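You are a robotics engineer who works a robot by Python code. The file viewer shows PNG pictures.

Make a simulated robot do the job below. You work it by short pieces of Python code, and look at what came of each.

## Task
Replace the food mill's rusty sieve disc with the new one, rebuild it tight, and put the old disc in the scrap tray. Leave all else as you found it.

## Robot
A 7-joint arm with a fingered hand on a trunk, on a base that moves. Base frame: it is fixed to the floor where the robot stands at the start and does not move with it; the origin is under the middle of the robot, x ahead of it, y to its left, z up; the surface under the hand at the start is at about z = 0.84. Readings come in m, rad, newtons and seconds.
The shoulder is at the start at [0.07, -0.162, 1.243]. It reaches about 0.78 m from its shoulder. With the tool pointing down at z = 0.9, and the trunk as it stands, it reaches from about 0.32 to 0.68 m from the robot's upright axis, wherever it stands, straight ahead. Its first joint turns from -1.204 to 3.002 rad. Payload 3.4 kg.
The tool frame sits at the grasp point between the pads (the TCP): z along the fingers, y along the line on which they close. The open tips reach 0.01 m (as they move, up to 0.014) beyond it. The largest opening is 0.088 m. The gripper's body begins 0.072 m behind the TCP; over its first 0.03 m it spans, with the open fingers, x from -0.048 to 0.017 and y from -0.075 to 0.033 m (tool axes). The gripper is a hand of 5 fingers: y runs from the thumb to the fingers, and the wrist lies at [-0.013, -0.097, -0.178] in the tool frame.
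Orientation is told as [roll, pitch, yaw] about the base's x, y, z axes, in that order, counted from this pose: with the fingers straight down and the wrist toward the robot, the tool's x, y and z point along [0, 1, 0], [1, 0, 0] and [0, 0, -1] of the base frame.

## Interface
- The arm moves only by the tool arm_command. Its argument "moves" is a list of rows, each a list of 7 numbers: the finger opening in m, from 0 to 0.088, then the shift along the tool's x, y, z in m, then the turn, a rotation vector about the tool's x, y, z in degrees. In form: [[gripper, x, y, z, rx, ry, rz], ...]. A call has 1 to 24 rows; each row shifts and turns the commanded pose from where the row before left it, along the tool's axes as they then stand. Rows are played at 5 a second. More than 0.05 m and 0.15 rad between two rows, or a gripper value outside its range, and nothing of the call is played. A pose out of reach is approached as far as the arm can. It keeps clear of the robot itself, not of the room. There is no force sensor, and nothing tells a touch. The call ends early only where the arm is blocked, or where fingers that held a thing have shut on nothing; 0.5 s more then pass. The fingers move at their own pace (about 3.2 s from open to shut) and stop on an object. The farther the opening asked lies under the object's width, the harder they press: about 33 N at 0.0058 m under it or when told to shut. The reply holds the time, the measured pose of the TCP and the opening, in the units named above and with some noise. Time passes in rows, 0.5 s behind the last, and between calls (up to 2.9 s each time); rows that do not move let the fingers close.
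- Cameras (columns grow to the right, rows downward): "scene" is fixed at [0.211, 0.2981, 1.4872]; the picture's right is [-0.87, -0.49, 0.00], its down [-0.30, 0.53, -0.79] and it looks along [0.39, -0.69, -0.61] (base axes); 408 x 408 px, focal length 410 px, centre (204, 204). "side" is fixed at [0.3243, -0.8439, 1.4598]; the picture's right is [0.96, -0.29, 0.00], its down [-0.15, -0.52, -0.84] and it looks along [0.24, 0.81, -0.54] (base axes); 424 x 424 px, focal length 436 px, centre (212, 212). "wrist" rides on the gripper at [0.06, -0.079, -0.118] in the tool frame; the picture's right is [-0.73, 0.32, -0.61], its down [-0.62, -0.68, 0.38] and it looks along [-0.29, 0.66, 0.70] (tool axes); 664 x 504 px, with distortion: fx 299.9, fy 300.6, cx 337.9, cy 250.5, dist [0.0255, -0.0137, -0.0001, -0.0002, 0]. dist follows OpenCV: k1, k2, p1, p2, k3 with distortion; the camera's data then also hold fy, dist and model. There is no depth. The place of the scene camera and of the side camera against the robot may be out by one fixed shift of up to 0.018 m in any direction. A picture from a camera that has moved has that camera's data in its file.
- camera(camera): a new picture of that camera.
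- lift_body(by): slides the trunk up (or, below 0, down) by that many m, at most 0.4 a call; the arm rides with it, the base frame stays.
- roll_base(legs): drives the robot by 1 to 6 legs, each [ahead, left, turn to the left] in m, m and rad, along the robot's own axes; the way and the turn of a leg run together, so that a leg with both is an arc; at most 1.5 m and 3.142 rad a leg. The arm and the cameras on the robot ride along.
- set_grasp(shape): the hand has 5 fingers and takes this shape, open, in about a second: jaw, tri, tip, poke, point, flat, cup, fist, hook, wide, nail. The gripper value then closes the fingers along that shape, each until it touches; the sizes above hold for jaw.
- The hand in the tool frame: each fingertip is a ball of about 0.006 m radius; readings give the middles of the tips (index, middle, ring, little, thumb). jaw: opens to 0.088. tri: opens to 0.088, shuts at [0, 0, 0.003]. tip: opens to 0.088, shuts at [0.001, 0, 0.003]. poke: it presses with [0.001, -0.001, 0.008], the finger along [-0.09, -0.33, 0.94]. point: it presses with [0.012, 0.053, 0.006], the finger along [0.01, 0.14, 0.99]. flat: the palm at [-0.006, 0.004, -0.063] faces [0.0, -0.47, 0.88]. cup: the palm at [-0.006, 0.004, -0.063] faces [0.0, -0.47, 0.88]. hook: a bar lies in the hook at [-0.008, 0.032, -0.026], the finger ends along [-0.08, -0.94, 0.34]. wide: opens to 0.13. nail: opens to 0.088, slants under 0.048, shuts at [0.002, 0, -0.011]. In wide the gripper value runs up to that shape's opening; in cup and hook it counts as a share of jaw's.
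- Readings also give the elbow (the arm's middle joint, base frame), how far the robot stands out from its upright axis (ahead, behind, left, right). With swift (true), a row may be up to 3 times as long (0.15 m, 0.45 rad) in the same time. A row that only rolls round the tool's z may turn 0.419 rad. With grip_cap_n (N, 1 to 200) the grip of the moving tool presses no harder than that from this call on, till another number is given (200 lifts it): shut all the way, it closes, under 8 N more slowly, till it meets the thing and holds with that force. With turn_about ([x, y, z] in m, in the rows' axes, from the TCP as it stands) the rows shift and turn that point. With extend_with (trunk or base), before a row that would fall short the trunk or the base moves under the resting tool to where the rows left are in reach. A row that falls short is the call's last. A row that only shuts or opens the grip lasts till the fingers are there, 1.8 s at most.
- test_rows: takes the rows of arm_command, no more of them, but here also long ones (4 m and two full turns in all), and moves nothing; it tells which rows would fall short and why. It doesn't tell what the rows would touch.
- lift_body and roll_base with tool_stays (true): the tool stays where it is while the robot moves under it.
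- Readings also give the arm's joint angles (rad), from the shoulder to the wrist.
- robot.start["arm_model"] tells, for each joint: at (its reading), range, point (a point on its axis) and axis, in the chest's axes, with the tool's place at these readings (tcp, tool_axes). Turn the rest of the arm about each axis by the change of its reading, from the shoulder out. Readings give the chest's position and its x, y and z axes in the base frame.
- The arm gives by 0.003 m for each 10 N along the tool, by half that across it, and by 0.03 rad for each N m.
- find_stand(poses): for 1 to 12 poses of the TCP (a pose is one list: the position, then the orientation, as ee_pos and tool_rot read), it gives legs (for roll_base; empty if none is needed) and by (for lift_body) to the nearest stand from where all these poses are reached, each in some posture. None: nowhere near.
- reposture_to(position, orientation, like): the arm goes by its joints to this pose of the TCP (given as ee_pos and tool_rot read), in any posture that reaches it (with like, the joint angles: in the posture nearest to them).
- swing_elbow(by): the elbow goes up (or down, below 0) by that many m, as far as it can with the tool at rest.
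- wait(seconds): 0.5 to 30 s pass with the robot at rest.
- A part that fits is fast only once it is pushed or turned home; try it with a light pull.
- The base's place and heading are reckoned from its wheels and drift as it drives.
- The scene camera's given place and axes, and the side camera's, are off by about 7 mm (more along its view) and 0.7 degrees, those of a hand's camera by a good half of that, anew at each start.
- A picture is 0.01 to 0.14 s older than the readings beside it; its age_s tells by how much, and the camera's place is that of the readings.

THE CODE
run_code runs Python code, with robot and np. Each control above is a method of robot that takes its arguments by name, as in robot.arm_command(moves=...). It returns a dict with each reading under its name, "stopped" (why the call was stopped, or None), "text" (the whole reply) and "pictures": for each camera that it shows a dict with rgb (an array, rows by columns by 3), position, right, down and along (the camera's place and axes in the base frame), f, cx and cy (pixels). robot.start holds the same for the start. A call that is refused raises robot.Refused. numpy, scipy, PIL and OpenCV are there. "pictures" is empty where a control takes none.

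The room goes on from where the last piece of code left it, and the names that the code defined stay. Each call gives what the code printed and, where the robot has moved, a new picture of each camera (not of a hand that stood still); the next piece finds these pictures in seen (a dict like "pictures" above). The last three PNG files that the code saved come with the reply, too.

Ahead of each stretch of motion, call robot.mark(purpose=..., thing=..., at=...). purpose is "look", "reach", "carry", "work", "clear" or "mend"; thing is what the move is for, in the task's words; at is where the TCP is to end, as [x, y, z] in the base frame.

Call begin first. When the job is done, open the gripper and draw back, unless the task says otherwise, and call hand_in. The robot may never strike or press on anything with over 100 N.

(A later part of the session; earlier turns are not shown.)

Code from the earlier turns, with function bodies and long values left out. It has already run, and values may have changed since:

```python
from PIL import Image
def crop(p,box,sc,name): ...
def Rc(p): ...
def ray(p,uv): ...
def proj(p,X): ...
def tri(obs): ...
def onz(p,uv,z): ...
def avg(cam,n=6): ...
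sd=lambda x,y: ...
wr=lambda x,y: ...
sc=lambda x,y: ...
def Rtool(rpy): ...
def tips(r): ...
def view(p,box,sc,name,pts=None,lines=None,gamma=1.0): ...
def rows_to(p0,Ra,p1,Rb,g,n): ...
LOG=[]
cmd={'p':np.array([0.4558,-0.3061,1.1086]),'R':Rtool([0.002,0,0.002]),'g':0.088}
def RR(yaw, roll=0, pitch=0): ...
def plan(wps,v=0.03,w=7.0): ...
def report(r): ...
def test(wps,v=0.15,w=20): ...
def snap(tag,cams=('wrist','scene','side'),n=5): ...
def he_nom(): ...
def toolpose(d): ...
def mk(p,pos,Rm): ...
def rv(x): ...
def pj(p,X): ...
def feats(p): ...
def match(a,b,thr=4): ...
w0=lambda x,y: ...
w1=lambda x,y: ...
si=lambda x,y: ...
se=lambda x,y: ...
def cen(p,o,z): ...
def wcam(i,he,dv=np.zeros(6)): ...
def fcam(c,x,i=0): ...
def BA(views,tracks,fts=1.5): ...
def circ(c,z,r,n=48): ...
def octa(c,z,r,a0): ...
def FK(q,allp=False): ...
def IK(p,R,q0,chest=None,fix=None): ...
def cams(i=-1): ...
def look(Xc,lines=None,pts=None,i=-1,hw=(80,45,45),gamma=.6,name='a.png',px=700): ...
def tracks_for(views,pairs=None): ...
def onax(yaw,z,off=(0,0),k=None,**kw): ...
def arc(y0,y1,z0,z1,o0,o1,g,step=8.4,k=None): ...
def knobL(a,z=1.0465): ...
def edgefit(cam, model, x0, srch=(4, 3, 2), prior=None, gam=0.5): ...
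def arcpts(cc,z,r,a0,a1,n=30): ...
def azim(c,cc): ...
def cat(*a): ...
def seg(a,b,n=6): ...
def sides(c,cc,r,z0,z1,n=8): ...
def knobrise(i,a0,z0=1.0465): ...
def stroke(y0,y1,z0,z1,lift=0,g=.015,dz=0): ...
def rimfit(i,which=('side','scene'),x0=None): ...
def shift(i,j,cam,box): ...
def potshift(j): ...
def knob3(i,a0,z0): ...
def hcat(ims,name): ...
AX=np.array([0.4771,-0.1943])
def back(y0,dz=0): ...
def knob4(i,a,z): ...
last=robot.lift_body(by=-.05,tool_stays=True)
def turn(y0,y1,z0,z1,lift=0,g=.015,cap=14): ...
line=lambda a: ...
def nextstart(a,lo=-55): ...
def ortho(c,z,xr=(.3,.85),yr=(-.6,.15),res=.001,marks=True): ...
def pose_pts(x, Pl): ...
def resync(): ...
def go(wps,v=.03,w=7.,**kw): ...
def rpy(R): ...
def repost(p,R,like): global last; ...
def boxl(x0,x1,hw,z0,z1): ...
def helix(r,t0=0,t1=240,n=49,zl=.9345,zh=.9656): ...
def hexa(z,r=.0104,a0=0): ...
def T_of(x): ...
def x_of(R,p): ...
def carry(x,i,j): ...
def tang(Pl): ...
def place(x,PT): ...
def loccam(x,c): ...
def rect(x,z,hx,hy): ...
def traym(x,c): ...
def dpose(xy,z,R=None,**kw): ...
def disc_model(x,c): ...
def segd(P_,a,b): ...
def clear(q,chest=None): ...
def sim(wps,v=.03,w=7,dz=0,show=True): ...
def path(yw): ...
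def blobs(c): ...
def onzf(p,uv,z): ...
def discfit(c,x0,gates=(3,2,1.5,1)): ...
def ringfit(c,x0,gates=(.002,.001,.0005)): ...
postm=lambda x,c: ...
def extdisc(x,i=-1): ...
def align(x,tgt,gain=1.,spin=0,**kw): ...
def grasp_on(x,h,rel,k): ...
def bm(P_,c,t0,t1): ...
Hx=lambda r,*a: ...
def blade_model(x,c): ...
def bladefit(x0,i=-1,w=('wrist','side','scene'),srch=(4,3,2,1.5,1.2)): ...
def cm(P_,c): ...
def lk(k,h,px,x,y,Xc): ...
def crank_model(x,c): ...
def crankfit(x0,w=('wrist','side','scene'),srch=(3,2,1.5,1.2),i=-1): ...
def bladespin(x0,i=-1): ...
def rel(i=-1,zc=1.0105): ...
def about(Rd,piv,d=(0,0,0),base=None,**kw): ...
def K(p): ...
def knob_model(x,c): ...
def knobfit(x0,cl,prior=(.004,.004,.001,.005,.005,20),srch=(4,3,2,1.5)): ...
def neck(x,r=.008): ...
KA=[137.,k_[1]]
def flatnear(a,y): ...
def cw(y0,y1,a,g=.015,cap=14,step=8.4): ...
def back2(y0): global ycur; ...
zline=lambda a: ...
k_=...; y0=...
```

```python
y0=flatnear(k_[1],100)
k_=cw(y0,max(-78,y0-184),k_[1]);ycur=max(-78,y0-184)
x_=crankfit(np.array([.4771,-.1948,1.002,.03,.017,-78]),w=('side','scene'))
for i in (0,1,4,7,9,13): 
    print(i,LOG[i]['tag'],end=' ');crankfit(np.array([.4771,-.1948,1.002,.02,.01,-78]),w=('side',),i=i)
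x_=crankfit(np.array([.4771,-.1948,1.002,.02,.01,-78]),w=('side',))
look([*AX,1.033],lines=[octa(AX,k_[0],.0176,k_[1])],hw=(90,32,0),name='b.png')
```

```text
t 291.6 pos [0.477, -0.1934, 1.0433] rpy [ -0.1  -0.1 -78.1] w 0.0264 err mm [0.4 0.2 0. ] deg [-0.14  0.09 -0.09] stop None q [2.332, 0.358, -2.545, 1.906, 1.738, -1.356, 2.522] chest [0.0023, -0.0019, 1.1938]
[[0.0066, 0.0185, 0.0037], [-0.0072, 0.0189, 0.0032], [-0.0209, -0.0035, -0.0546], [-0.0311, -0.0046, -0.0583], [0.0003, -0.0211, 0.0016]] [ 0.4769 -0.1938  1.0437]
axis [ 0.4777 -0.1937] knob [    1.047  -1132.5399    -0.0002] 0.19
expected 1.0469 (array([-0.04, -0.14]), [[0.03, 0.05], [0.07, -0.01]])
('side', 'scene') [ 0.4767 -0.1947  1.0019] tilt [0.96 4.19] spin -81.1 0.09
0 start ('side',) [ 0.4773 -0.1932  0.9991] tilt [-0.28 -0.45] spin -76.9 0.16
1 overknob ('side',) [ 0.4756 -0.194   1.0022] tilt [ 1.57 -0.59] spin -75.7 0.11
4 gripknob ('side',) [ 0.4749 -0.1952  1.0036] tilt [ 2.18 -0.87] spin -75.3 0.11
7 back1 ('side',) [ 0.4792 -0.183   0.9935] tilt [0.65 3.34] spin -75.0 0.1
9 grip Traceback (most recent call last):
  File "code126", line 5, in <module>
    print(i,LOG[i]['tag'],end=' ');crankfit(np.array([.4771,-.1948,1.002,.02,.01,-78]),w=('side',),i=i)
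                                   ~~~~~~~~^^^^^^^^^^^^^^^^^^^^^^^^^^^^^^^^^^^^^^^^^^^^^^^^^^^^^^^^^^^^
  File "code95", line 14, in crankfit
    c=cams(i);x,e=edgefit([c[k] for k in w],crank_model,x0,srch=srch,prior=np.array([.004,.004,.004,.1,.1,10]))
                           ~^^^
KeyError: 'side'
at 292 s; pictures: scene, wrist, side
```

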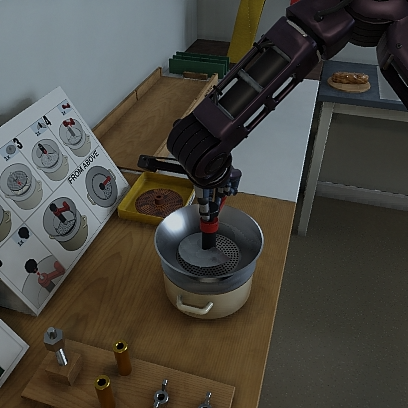

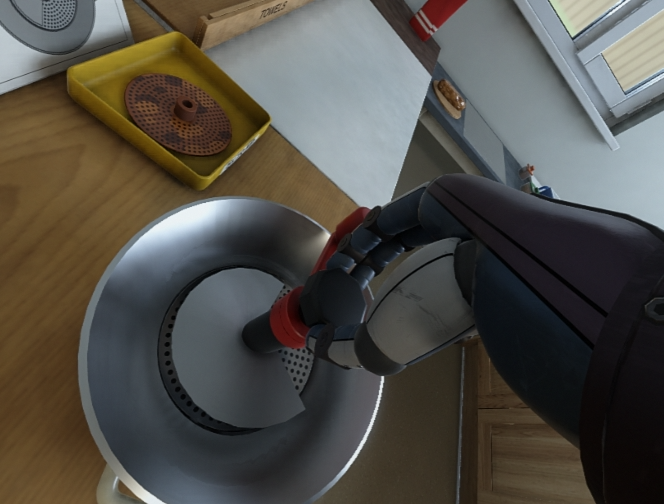

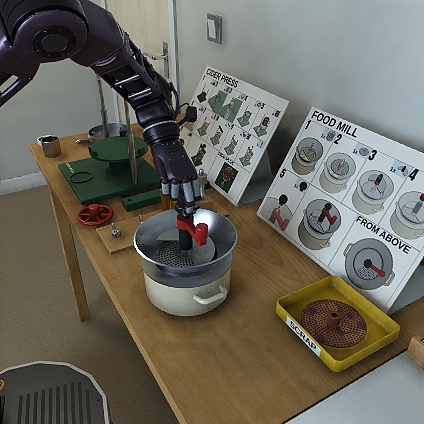

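```python
k_=back2(flatnear(KA[-1]-1,100))
x_=crankfit(np.array([.4771,-.1948,1.002,.02,.04,-80]))
def potturn(j):
    return np.round(shift(0,j,'side',(192,284,230,308)),2),np.round(shift(0,j,'scene',(172,294,218,320)),2)
print(potturn(len(LOG)-1))
look([*AX,1.02],hw=(130,32,32),name='b.png')
look([*AX,1.02],hw=(0,32,32),i=0,name='c.png')
```

```text
t 295.0 pos [0.4764, -0.1919, 1.0441] rpy [ -0.2  -0.5 104.4] w 0.0497 err mm [-0.2  1.7  0.8] deg [ 0.5  -0.11  0.43] stop None q [1.827, 0.923, -1.866, 1.494, 2.37, -1.333, -1.386] chest [0.0017, -0.0011, 1.1929]
axis [ 0.4769 -0.1944] knob [    1.047  -1134.0588    -0.0004] 0.09
expected 1.0469
('wrist', 'side', 'scene') [ 0.4766 -0.1945  1.003 ] tilt [2.77 1.02] spin -79.5 0.17
(array([0.07, 0.06]), array([ 0.08, -0.  ]))
at 295 s; pictures: scene, wrist, side, c.png
```

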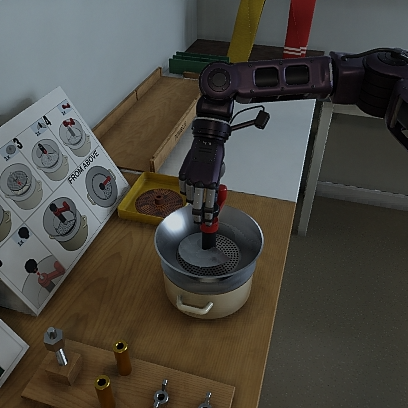

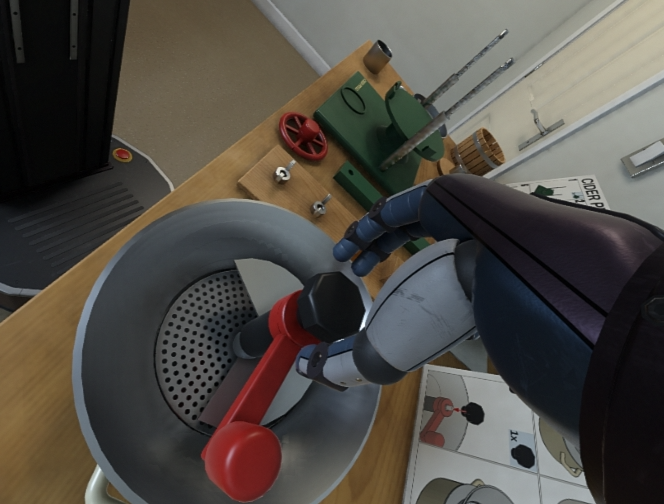

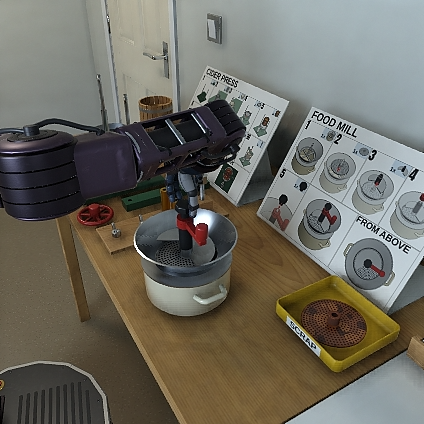

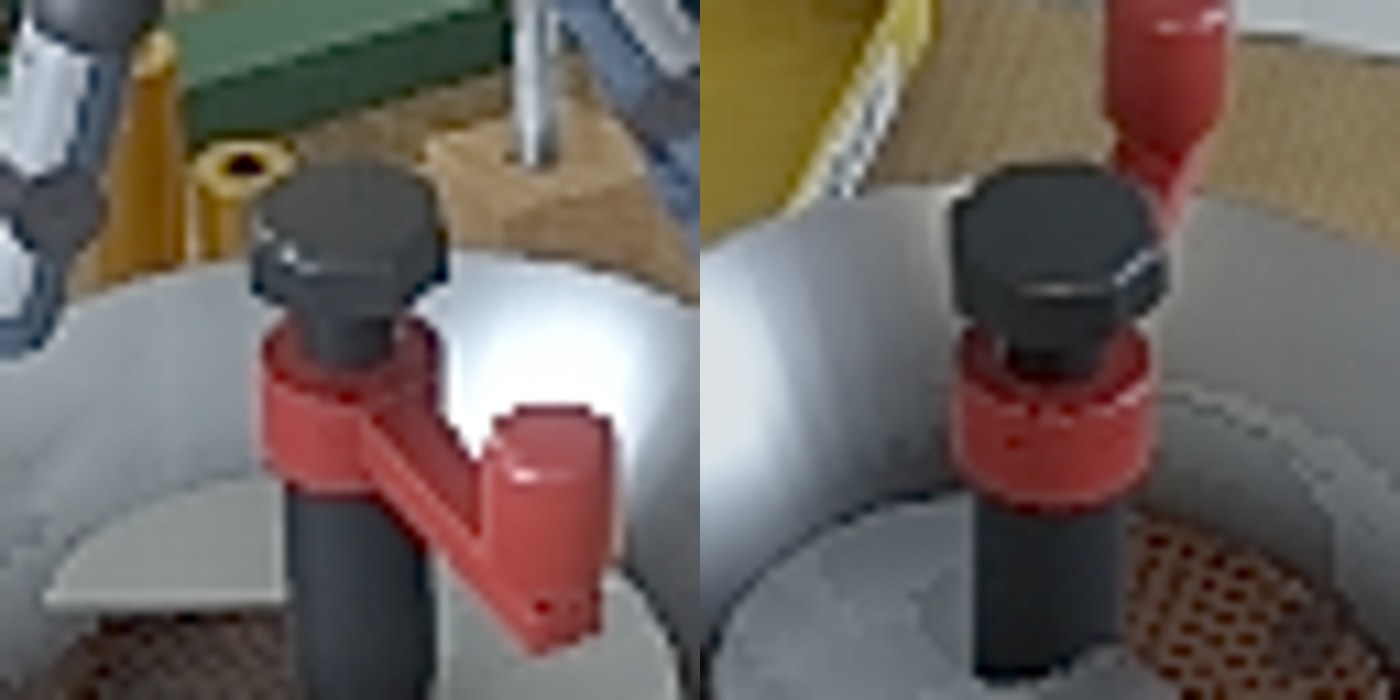

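View /workdir/runs/start0/b.png

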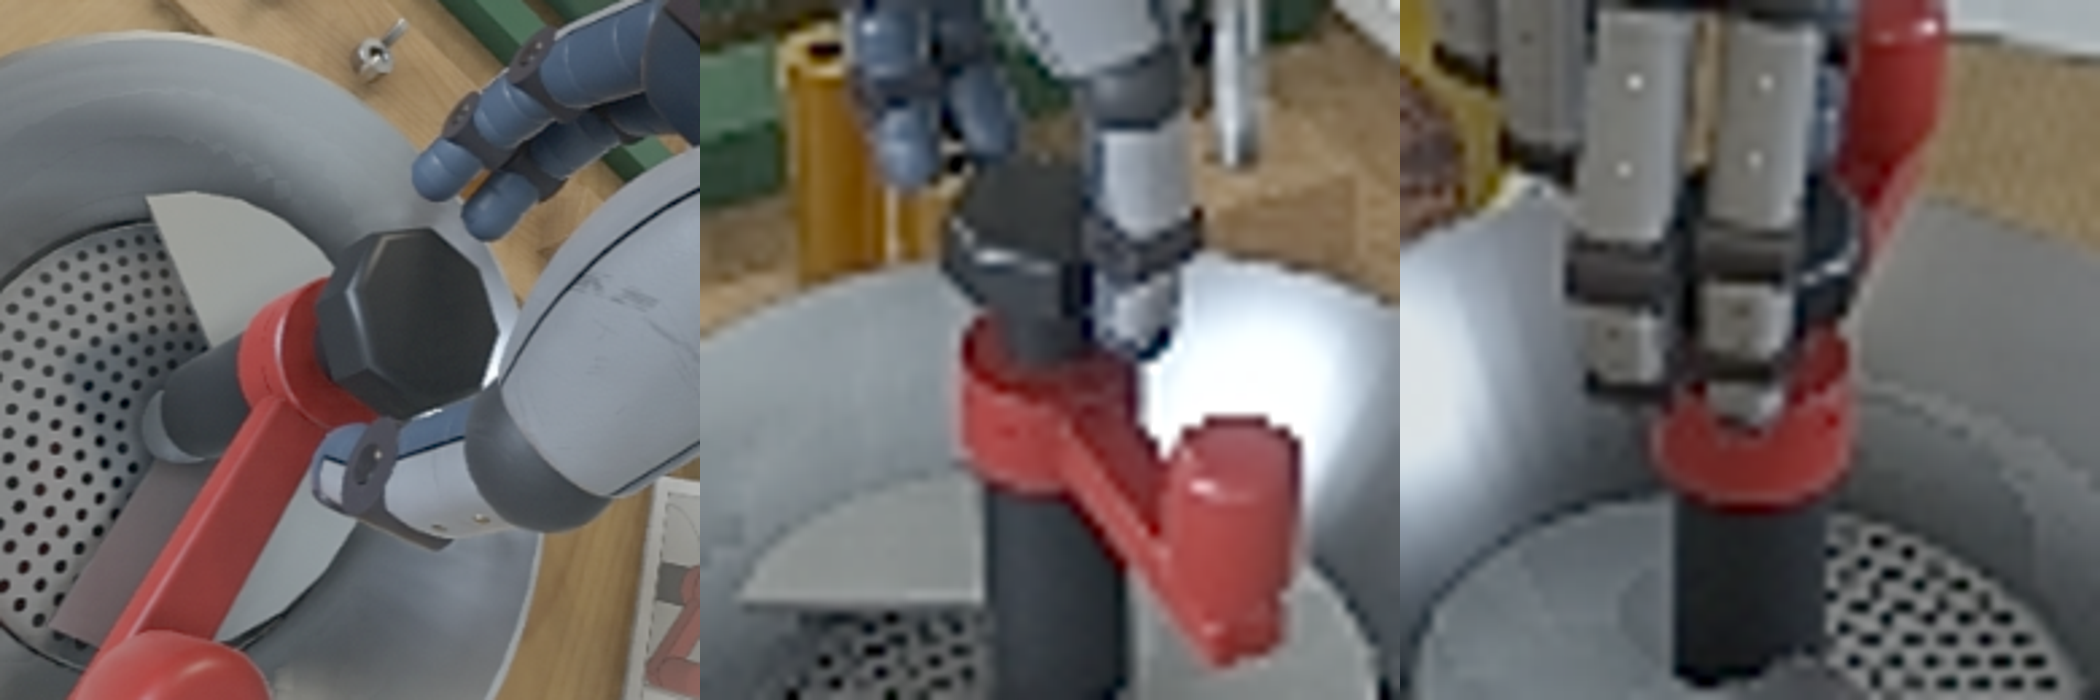

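```python
import io,contextlib
def kang(a_lo,a_hi):
    c=cams(-1)['wrist'];best=None
    for a in np.arange(a_lo,a_hi+.1,5):
        s_=io.StringIO()
        with contextlib.redirect_stdout(s_): k=knob4(-1,a,1.0467)
        e=float(s_.getvalue().split()[-1])
        if best is None: best=[]
        best.append((round(k[1],1),round(k[0],4),e))
    return best
y0=flatnear(k_[1],100)
k_=cw(y0,y0-58,k_[1],g=.013,cap=200);ycur=y0-58
print(potturn(len(LOG)-1),kang(k_[1]-5,k_[1]+25))
x_=crankfit(np.array([.4771,-.1948,1.002,.02,.02,-80]))
look([*AX,1.033],lines=[octa(AX,k_[0],.0176,k_[1])],hw=(90,32,0),name='b.png')
```

```text
t 297.7 pos [0.4765, -0.1965, 1.044] rpy [ 0.1 -0.3 45.8] w 0.0212 err mm [-0.3 -1.4  0.9] deg [ 0.24 -0.16  0.34] stop None q [2.093, 1.131, -2.124, 1.972, 1.766, -0.771, -0.045] chest [0.0021, -0.0026, 1.1933]
[[0.0032, 0.0217, 0.0027], [-0.0138, 0.0156, 0.003], [-0.0214, -0.0046, -0.0547], [-0.0313, -0.0051, -0.0588], [0.0083, -0.018, 0.002]] [ 0.4762 -0.1964  1.0446]
axis [ 0.4763 -0.1946] knob [    1.0477 -1204.0742     0.0003] 0.15
expected 1.0466 (array([-0.03, -0.21]), [[0.01, 0.03], [0.08, -0.08]])
(array([0.06, 0.04]), array([0.09, 0.  ])) [(np.float64(-1210.5), np.float64(1.047), 0.03), (np.float64(-1210.7), np.float64(1.047), 0.03), (np.float64(-1210.8), np.float64(1.047), 0.04), (np.float64(-1211.1), np.float64(1.047), 0.03), (np.float64(-1197.6), np.float64(1.0474), 0.11), (np.float64(-1167.0), np.float64(1.0471), 0.05), (np.float64(-1167.4), np.float64(1.047), 0.05)]
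('wrist', 'side', 'scene') [ 0.4752 -0.1942  1.0043] tilt [3.01 0.99] spin -78.5 0.16
at 298 s; pictures: scene, wrist, side, b.png
```

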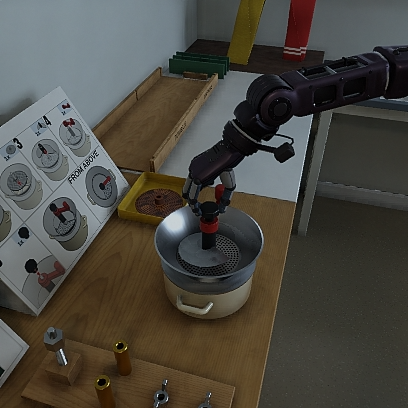

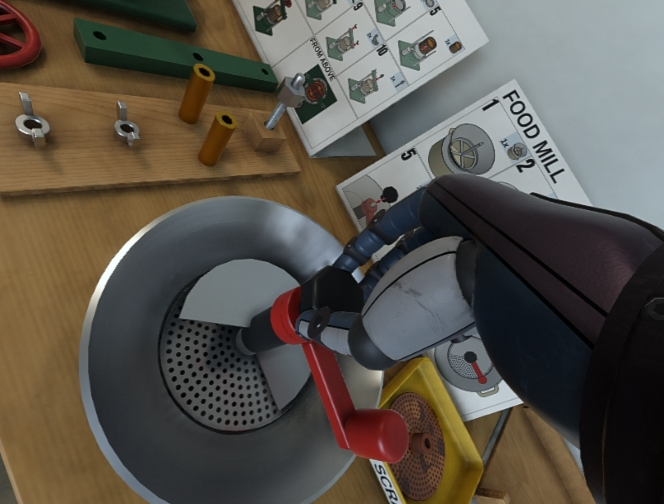

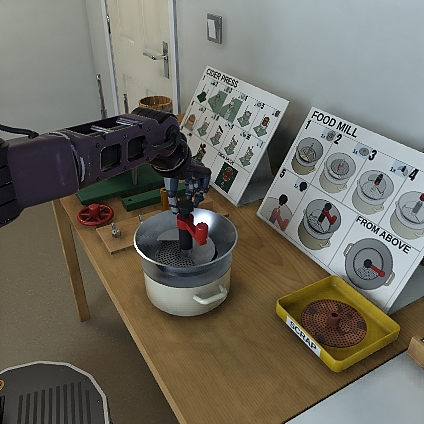

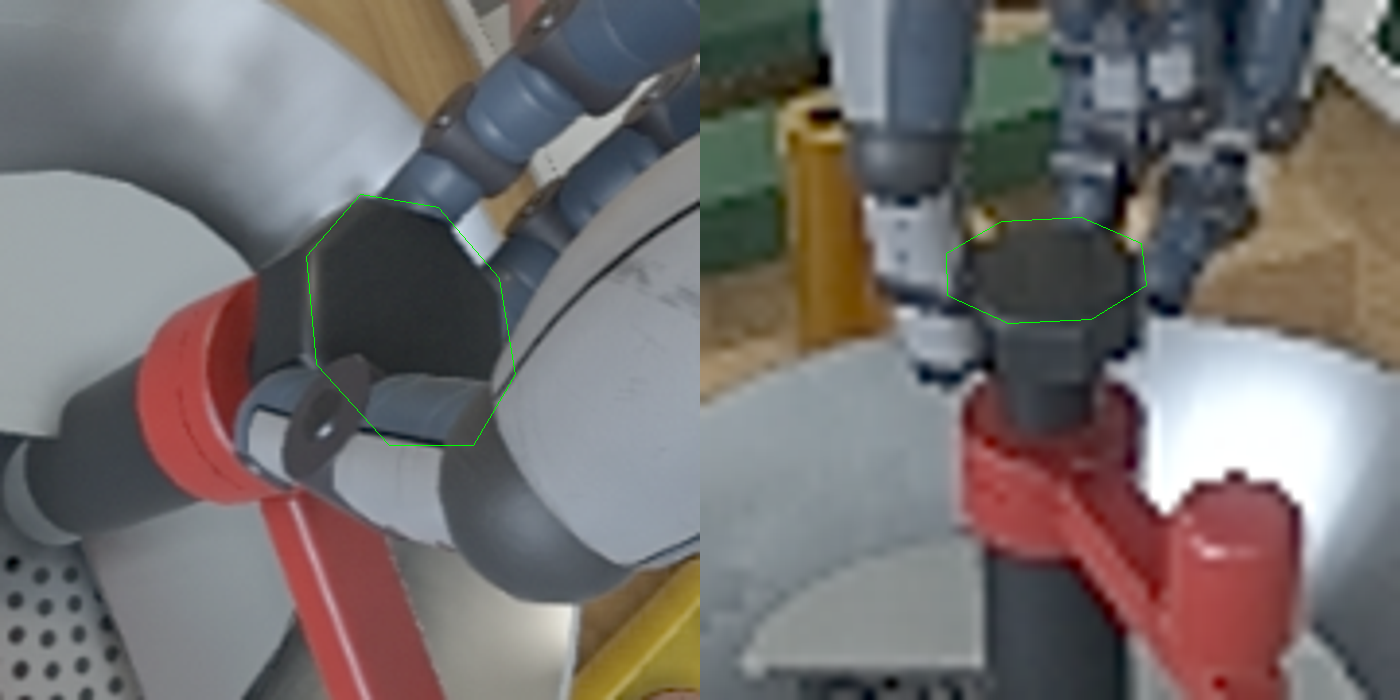

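```python
KA[-1]=-1210.7
def skew():
    f=np.array(last['fingertips']);v=(f[0]+f[1])/2-f[4];return np.degrees(np.arctan2(v[0],v[1]))
def kbest(lo_,hi_):
    b=[t for t in kang(lo_,hi_) if lo_-4<t[0]<hi_+4];b.sort(key=lambda t:t[2]);return b[0]
def step(dy,g=.013):
    global ycur
    z=cmd['p'][2]
    go(arc(ycur,ycur-dy,z,z-dy/360*.00125,(0,0),(0,0),g));ycur-=dy
    snap('tight',n=3);b=kbest(KA[-1]-dy-8,KA[-1]+2);d=KA[-1]-b[0];KA.append(b[0]);pt=potturn(len(LOG)-1)
    print('yaw',round(ycur),'knob',b,'moved',round(d,1),'skew',skew().round(1),'pot',pt,np.array(last['fingertips'])[[0,1,4]].tolist())
    return d,np.abs(pt).max()
print(skew())
for it in range(4):
    d,pm=step(25)
    if d<17 or pm>.6: break
x_=crankfit(np.array([.4771,-.1948,1.002,.02,.02,-80]),w=('side','scene'))
look([*AX,1.033],lines=[octa(AX,1.0467,.0176,KA[-1])],hw=(90,32,0),name='b.png')
```

```text
-20.35877011160356
t 298.9 pos [0.4763, -0.1925, 1.0452] rpy [ 0.5 -0.6 20.9] w 0.0208 err mm [-0.2  2.4  2.2] deg [ 0.7  -0.41  0.47] stop None q [2.114, 1.122, -2.128, 2.131, 1.299, -0.873, 0.759] chest [0.0007, -0.002, 1.1926]
yaw 20 knob (np.float64(-1244.9), np.float64(1.0469), 0.03) moved 34.2 skew 6.0 pot (array([0.08, 0.06]), array([0.11, 0.  ])) [[0.0027, 0.0191, 0.0024], [-0.0055, 0.0193, 0.0021], [-0.0056, -0.0206, 0.0027]]
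t 300.1 pos [0.4752, -0.1978, 1.0451] rpy [ 0.3 -0.4 -4.4] w 0.0186 err mm [-1.1 -3.3  2.2] deg [ 0.25 -0.42  0.15] stop None q [2.121, 1.023, -2.129, 2.21, 1.091, -1.148, 1.384] chest [0.0013, -0.0038, 1.1923]
yaw -5 knob (np.float64(-1264.7), np.float64(1.0465), 0.08) moved 19.8 skew 6.0 pot (array([0.06, 0.02]), array([ 0.08, -0.  ])) [[0.0134, 0.0184, 0.0037], [-0.0124, 0.0145, 0.0018], [-0.0032, -0.0187, 0.0017]]
t 301.3 pos [0.4726, -0.2009, 1.0456] rpy [  0.2  -0.5 -29.4] w 0.02 err mm [-3.7 -6.7  2.8] deg [-0.08 -0.48  0.17] stop None q [2.199, 0.824, -2.241, 2.194, 1.152, -1.349, 1.897] chest [-0.0011, -0.0049, 1.1934]
yaw -30 knob (np.float64(-1285.2), np.float64(1.0465), 0.08) moved 20.5 skew -1.4 pot (array([ 0.11, -0.57]), array([-0.15,  0.31])) [[0.0062, 0.0201, 0.0024], [-0.0081, 0.0152, 0.0016], [-0.0001, -0.0182, 0.0022]]
t 302.4 pos [0.4719, -0.1978, 1.0448] rpy [  0.1  -0.6 -54.4] w 0.0193 err mm [-4.5 -4.   2.1] deg [-0.43 -0.38  0.13] stop None q [2.325, 0.541, -2.452, 2.082, 1.422, -1.342, 2.311] chest [-0.0023, -0.004, 1.1928]
yaw -55 knob (np.float64(-1307.5), np.float64(1.0461), 0.14) moved 22.3 skew 2.1 pot (array([ 0.3 , -0.46]), array([-0.58, -0.34])) [[0.0087, 0.0197, 0.0024], [-0.0063, 0.0151, 0.0021], [-0.0001, -0.0182, 0.0022]]
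('side', 'scene') [ 0.4792 -0.1942  1.002 ] tilt [-0.05  3.05] spin -80.9 0.15
at 302 s; pictures: scene, wrist, side, b.png
```

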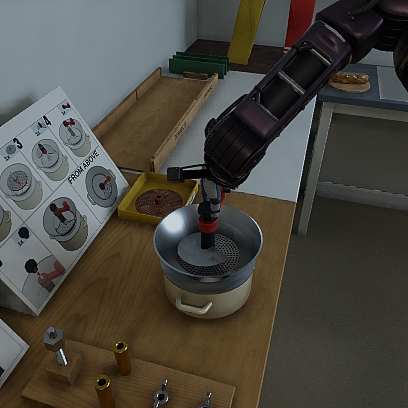

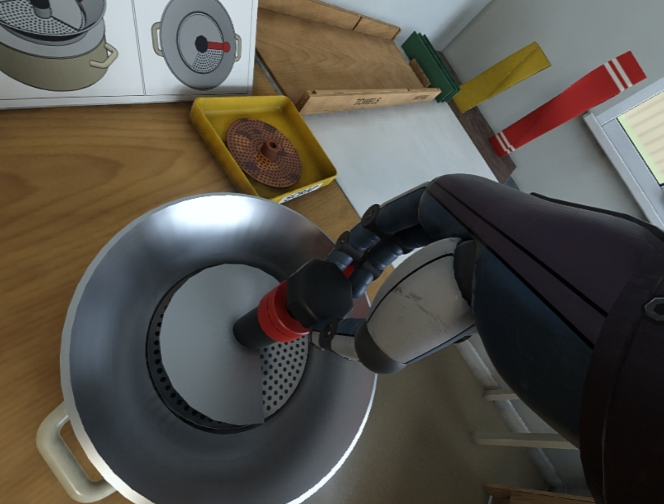

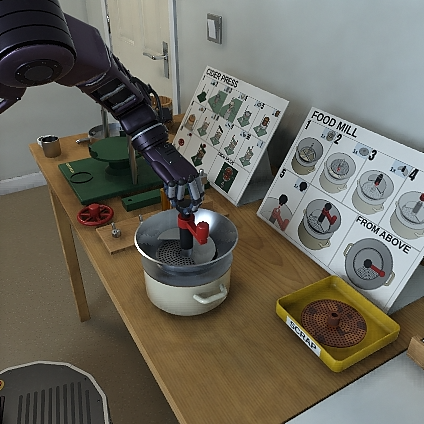

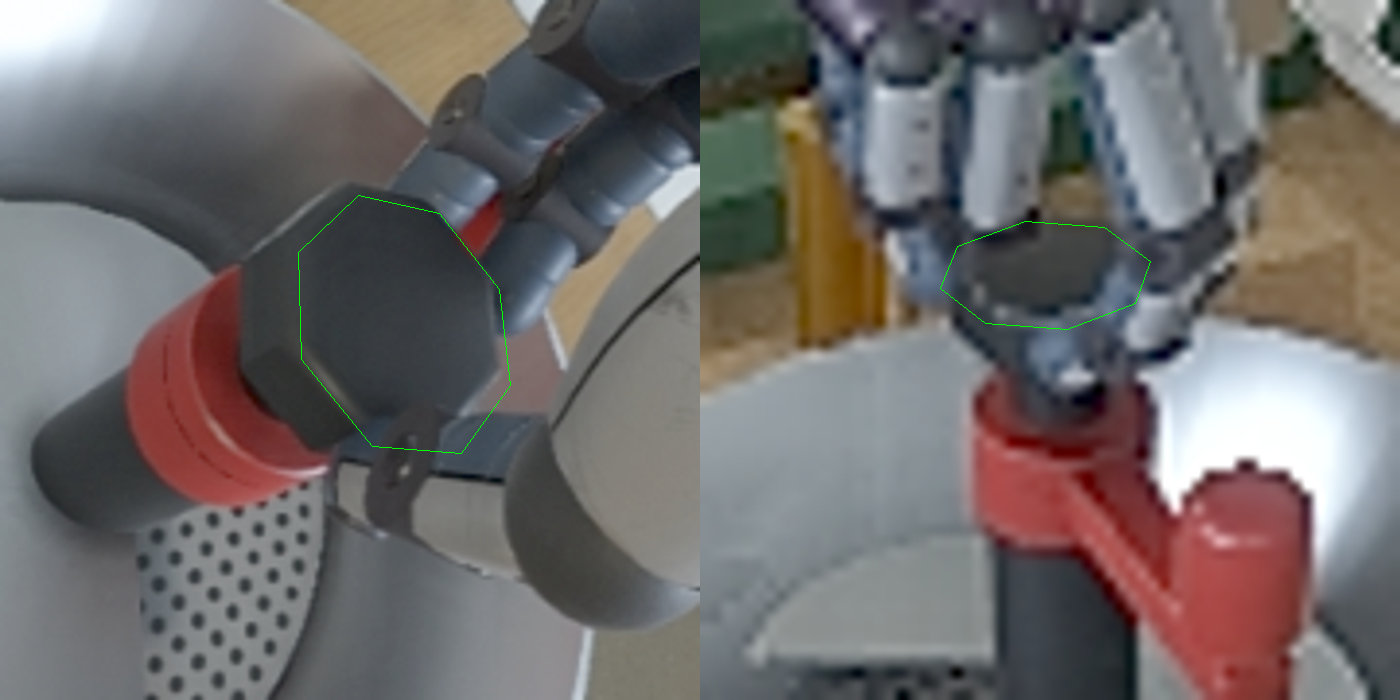

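```python
k_=back2(flatnear(KA[-1],55))
print(kang(KA[-1]-20,KA[-1]+20))
print(potturn(len(LOG)-1),potshift(len(LOG)-1))
x_=crankfit(np.array([.4771,-.1948,1.002,.0,.02,-80]))
look([*AX,1.033],lines=[octa(AX,k_[0],.0176,k_[1])],hw=(90,32,0),name='b.png')
```

```text
t 305.2 pos [0.4766, -0.1927, 1.0458] rpy [ 0.1 -0.4 65.5] w 0.0496 err mm [0.2 1.1 3.1] deg [ 0.39 -0.12  0.55] stop None q [1.936, 1.105, -1.95, 1.817, 2.065, -0.918, -0.6] chest [-0.0003, -0.002, 1.1931]
axis [ 0.4768 -0.1941] knob [    1.0468 -1293.0898    -0.0001] 0.14
expected 1.0463
[(np.float64(-1337.5), np.float64(1.0468), 0.11), (np.float64(-1337.6), np.float64(1.0468), 0.12), (np.float64(-1337.5), np.float64(1.0468), 0.07), (np.float64(-1293.1), np.float64(1.0468), 0.13), (np.float64(-1293.1), np.float64(1.0468), 0.13), (np.float64(-1293.0), np.float64(1.0468), 0.07), (np.float64(-1292.9), np.float64(1.0468), 0.05), (np.float64(-1292.7), np.float64(1.0468), 0.11), (np.float64(-1292.6), np.float64(1.0468), 0.11)]
(array([-0.25,  0.08]), array([-0.02,  0.12])) (array([-0.26,  0.11]), [[-0.16, 0.0], [0.07, 0.08]])
('wrist', 'side', 'scene') [ 0.4757 -0.1947  1.0027] tilt [1.25 0.15] spin -77.9 0.15
at 305 s; pictures: scene, wrist, side, b.png
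```

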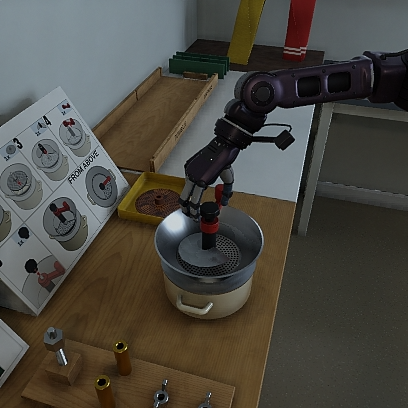

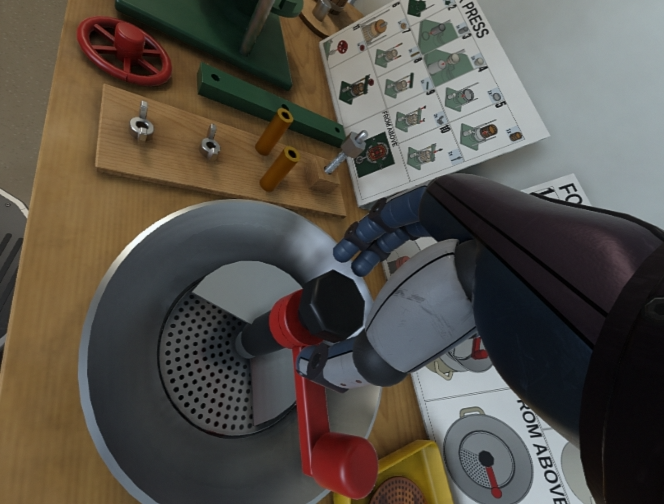

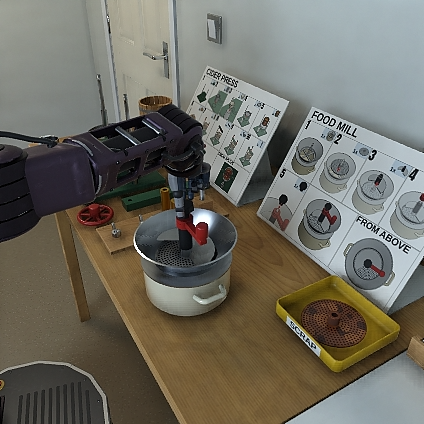

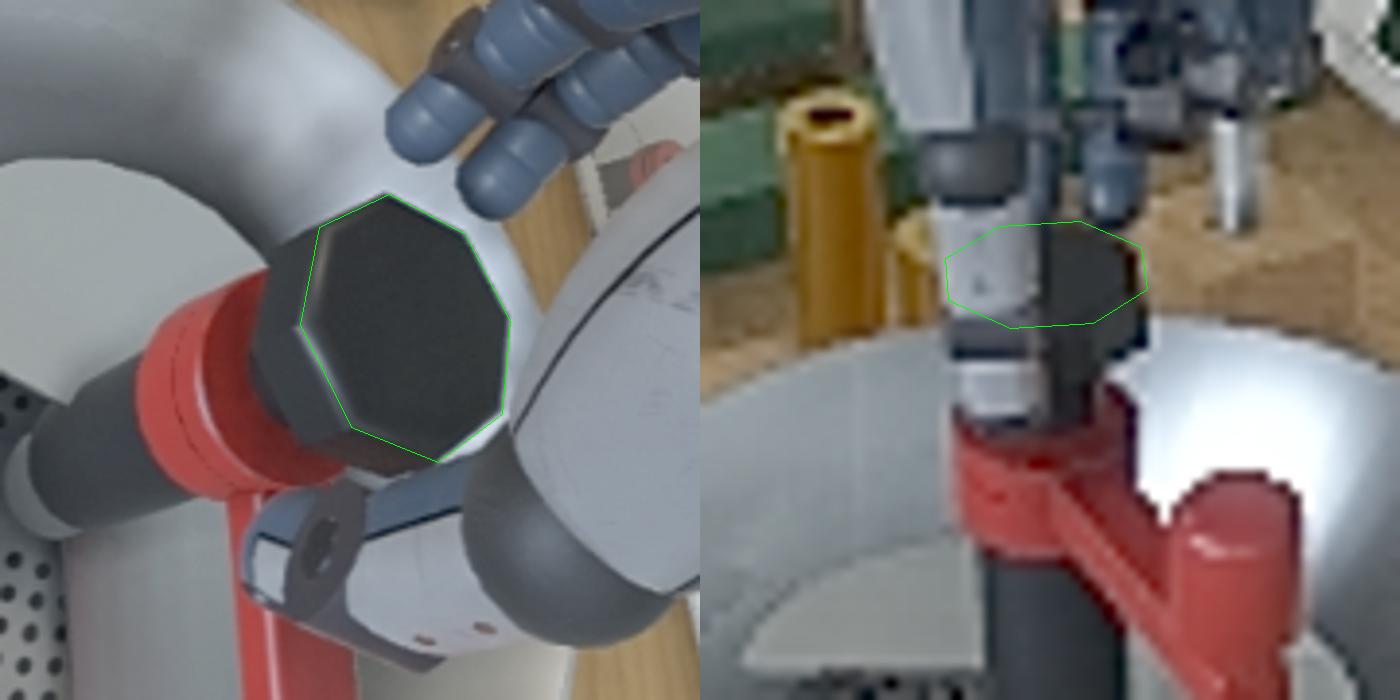

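```python
j=len(LOG)-1
c=cams(-1)
for nm,cam,X_,h in(('handle','side',[.493,-.261,1.03],9),('knob','scene',[*AX,1.036],8),('hub','scene',[*AX,1.008],8)):
    u,v=pj(c[cam],np.array(X_))[0].round().astype(int)
    J=pj(c[cam],np.array(X_)+np.array([[0,0,0],[.001,0,0],[0,.001,0],[0,0,.001]]));print(nm,shift(0,j,cam,(u-h,v-h,u+h,v+h)).round(2),(J[1:]-J[0]).round(2).tolist())
for i in (1,2,3): knob4(i,13,1.0465);crankfit(np.array([.4771,-.1948,1.002,.0,.0,-77]),i=i)
look([*AX,1.02],hw=(0,32,32),name='b.png')
look([*AX,1.02],hw=(0,32,32),i=0,name='c.png')
ims=[]
for i in range(j-6,j+1):
    cw_=cams(i)['wrist'];u,v=pj(cw_,np.array([*AX,1.04]))[0].round().astype(int)
    ims.append(view(cw_,(u-55,v-55,u+55,v+55),4,None,None,None,.5))
im=Image.new('RGB',(440*4,880))
for n_,m_ in enumerate(ims): im.paste(m_,(440*(n_%4),440*(n_//4)))
im.save('a.png')
```

```text
handle [-0.96  0.24] [[0.56, -0.1], [-0.16, -0.32], [-0.01, -0.48]]
knob [-0.14  0.26] [[-0.51, -0.18], [-0.28, 0.32], [0.01, -0.45]]
hub [0.49 0.19] [[-0.5, -0.19], [-0.28, 0.32], [0.01, -0.43]]
axis [ 0.477  -0.1944] knob [ 1.0457 12.8838  0.0001] 0.08
('wrist', 'side', 'scene') [ 0.4766 -0.1941  1.0024] tilt [ 1.68 -0.27] spin -76.7 0.1
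axis [ 0.4777 -0.1942] knob [ 1.0463 12.6881 -0.0006] 0.2
('wrist', 'side', 'scene') [ 0.478  -0.1941  1.0009] tilt [0.25 0.48] spin -78.3 0.14
axis [ 0.4778 -0.1942] knob [ 1.0464 12.223  -0.0003] 0.13
('wrist', 'side', 'scene') [ 0.4781 -0.1943  1.0008] tilt [0.23 0.37] spin -78.5 0.09
at 305 s; pictures: b.png, c.png, a.png
```

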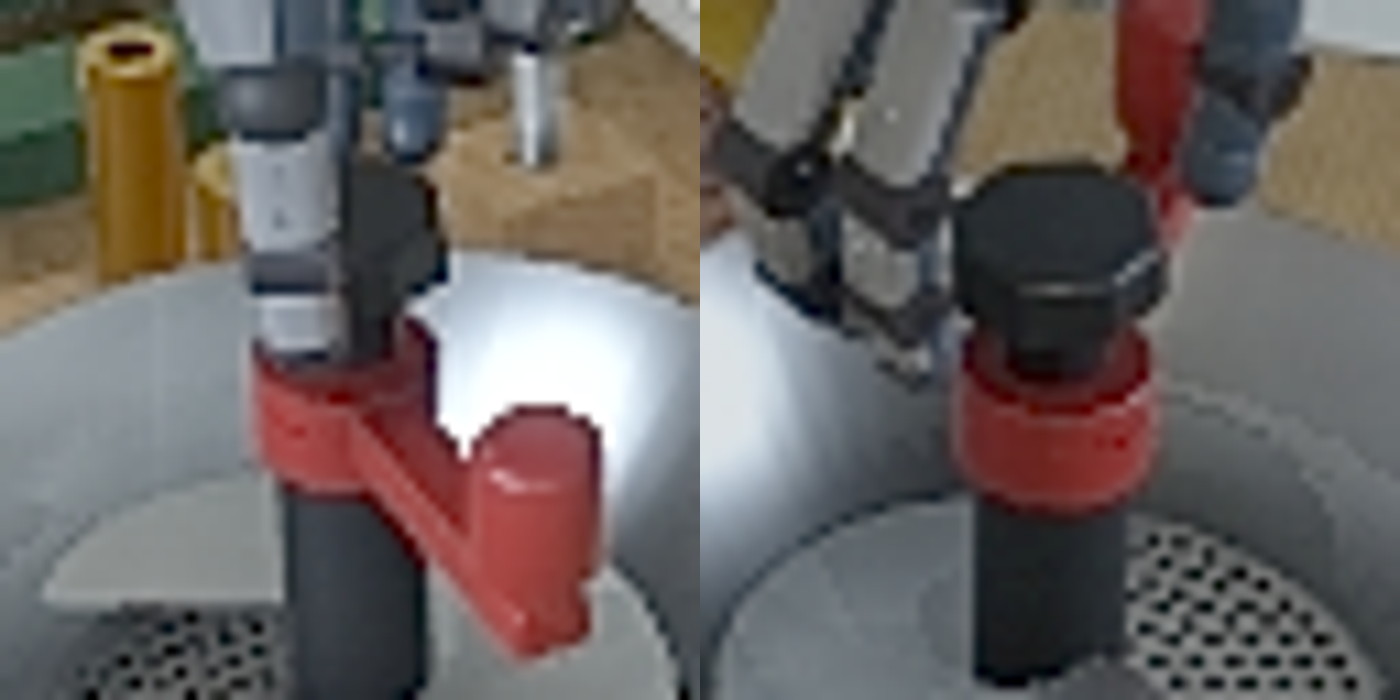

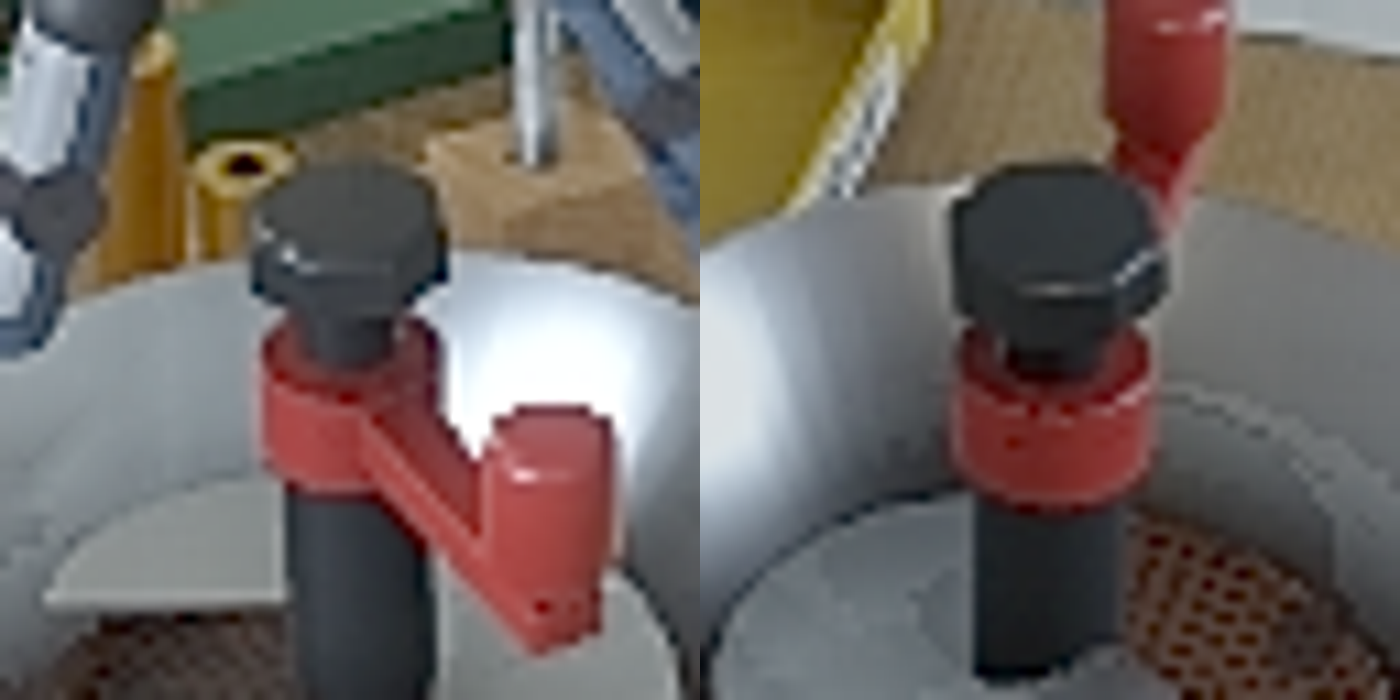

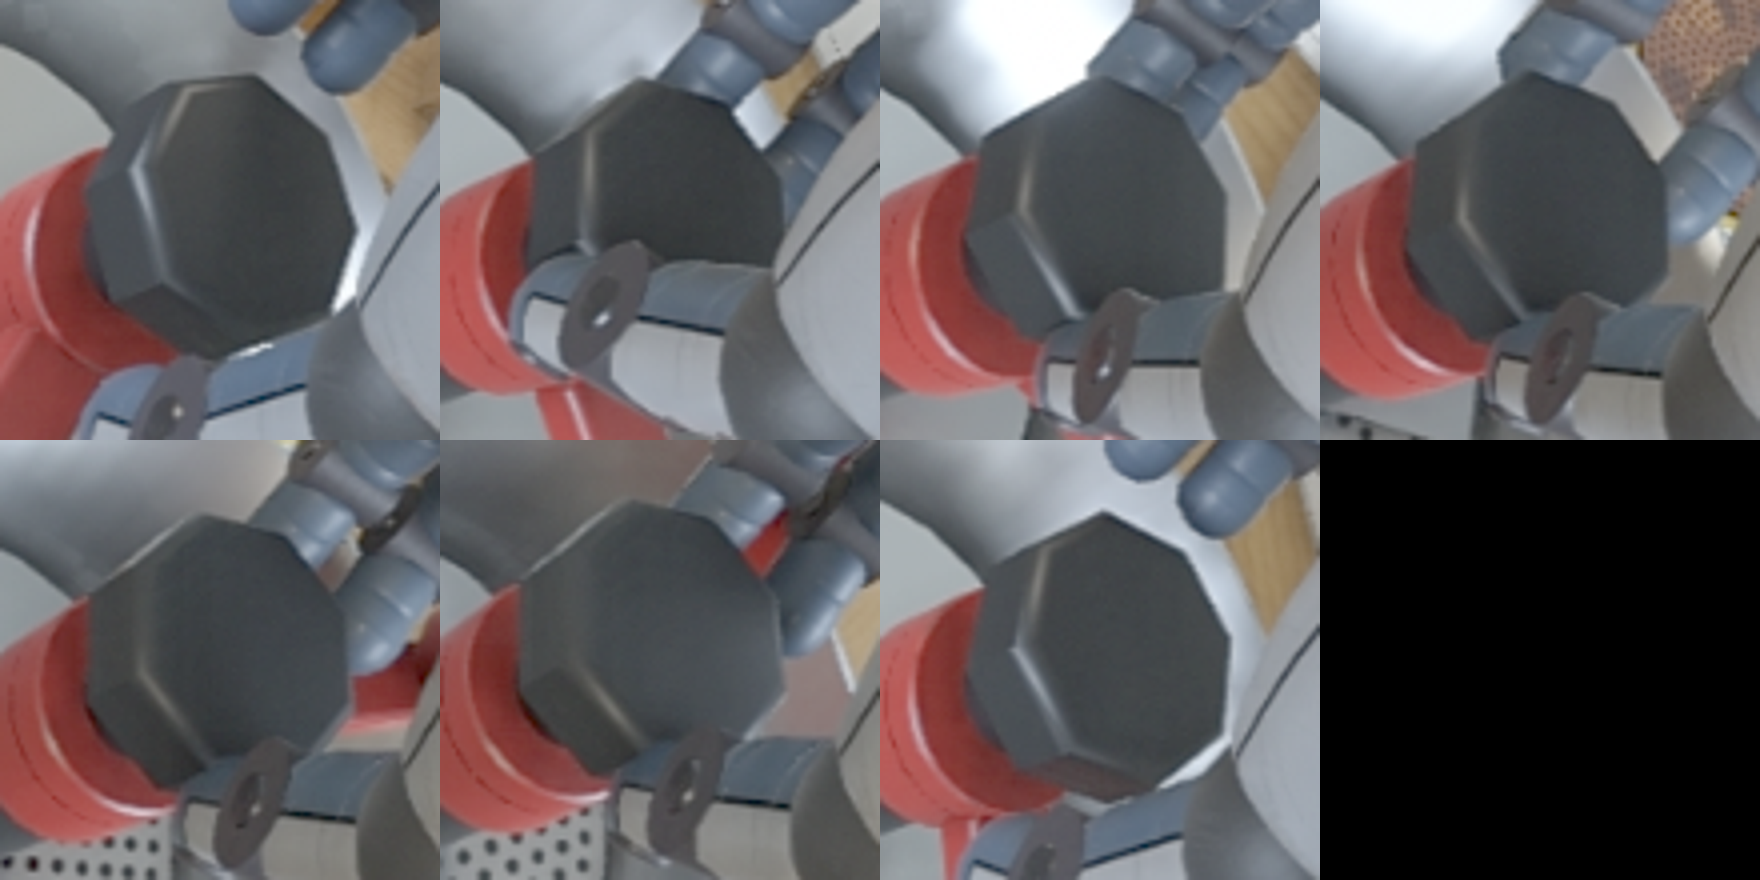

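View /workdir/runs/start0/a.png

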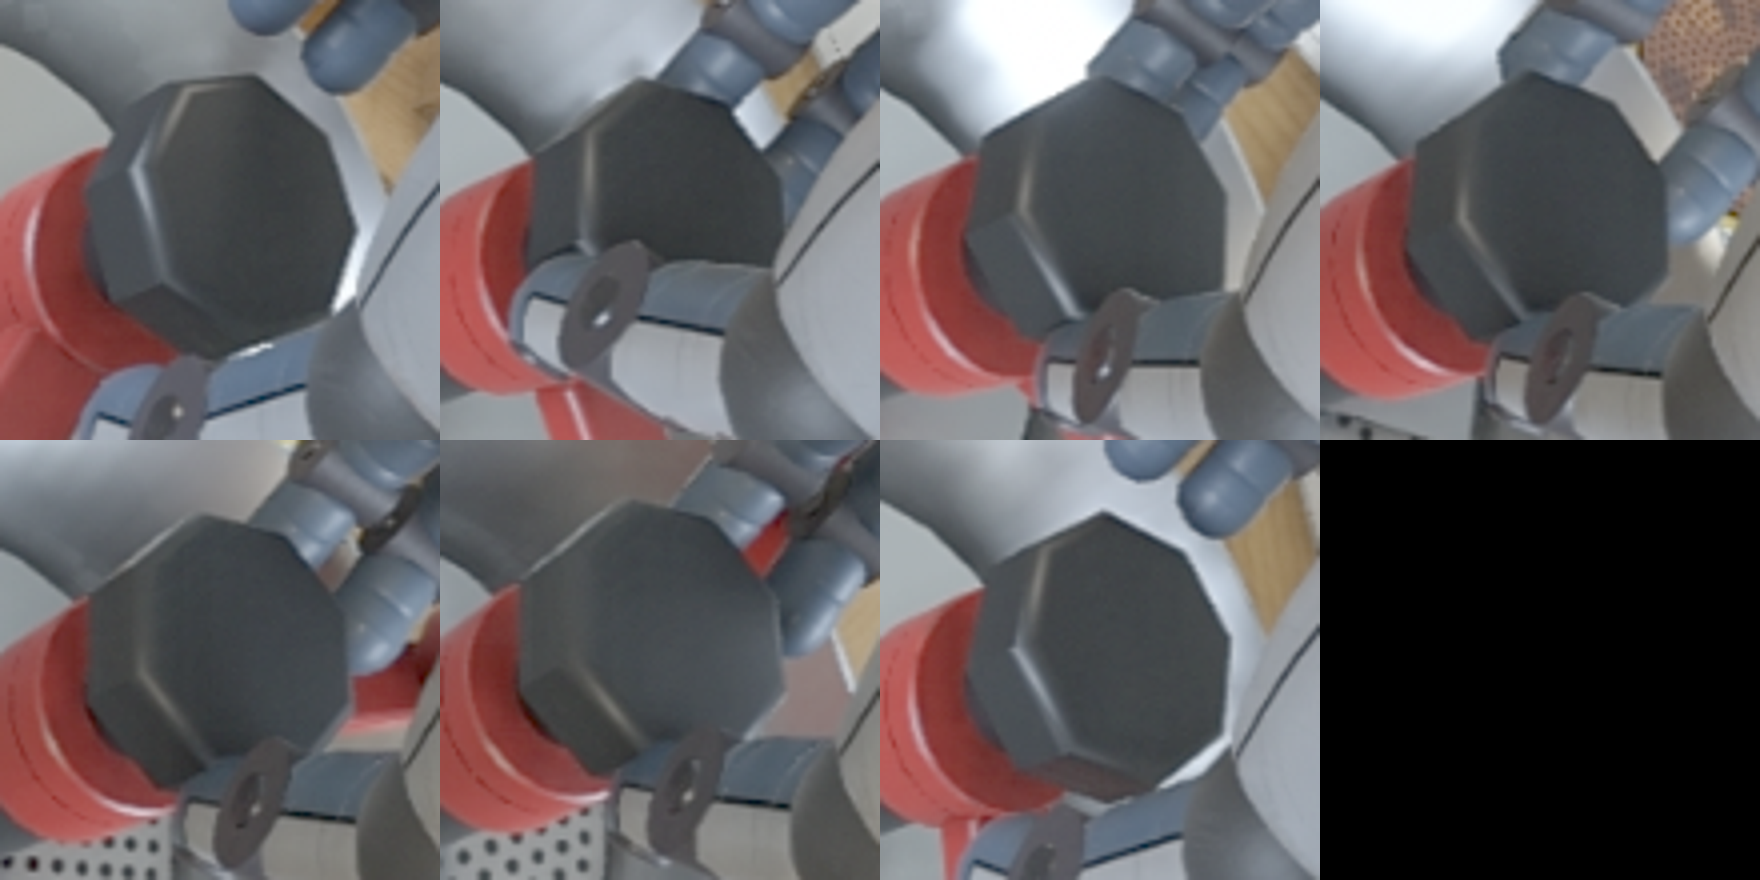

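```python
KA.append(-1293.)
y0=flatnear(-1293,75)
e=toolpose(LOG[-1])[0]-cmd['p'];o=-e[:2];z0=1.0465-.0035
go([onax(y0,z0-e[2]*.6,o*.7,g=.038,n=2),dict(g=.015,n=1)]+arc(y0,y0-25,z0-e[2]*.6,z0-.001,o*.7,(0,0),.015),grip_cap_n=18);ycur=y0-25
snap('tight',n=3);print(kang(KA[-1]-35,KA[-1]+5));b=kbest(KA[-1]-35,KA[-1]+2);KA.append(b[0])
print(b,skew(),potturn(len(LOG)-1),np.array(last['fingertips'])[[0,1,4]].tolist())
look([*AX,1.033],lines=[octa(AX,1.0465,.0176,KA[-1])],hw=(70,32,0),name='b.png')
```

```text
t 307.8 pos [0.4776, -0.1952, 1.044] rpy [ 0.2 -0.3 55. ] w 0.0294 err mm [ 0.7 -0.1  2. ] deg [ 0.38 -0.06  0.5 ] stop None q [1.963, 1.131, -1.981, 1.892, 1.906, -0.846, -0.323] chest [0.0006, -0.0035, 1.1947]
[(np.float64(-1314.8), np.float64(1.0471), 0.1), (np.float64(-1314.9), np.float64(1.0471), 0.11), (np.float64(-1315.1), np.float64(1.0471), 0.12), (np.float64(-1314.7), np.float64(1.0471), 0.04), (np.float64(-1314.7), np.float64(1.0471), 0.04), (np.float64(-1314.8), np.float64(1.0471), 0.1), (np.float64(-1313.8), np.float64(1.0472), 0.04), (np.float64(-1314.0), np.float64(1.0472), 0.08), (np.float64(-1270.0), np.float64(1.0471), 0.12)]
(np.float64(-1314.7), np.float64(1.0471), 0.04) 0.13674384421807395 (array([-0.26,  0.09]), array([-0.02,  0.12])) [[0.0075, 0.0214, 0.0033], [-0.0073, 0.0198, 0.0029], [0.0, -0.0213, 0.0021]]
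at 308 s; pictures: scene, wrist, side, b.png
```

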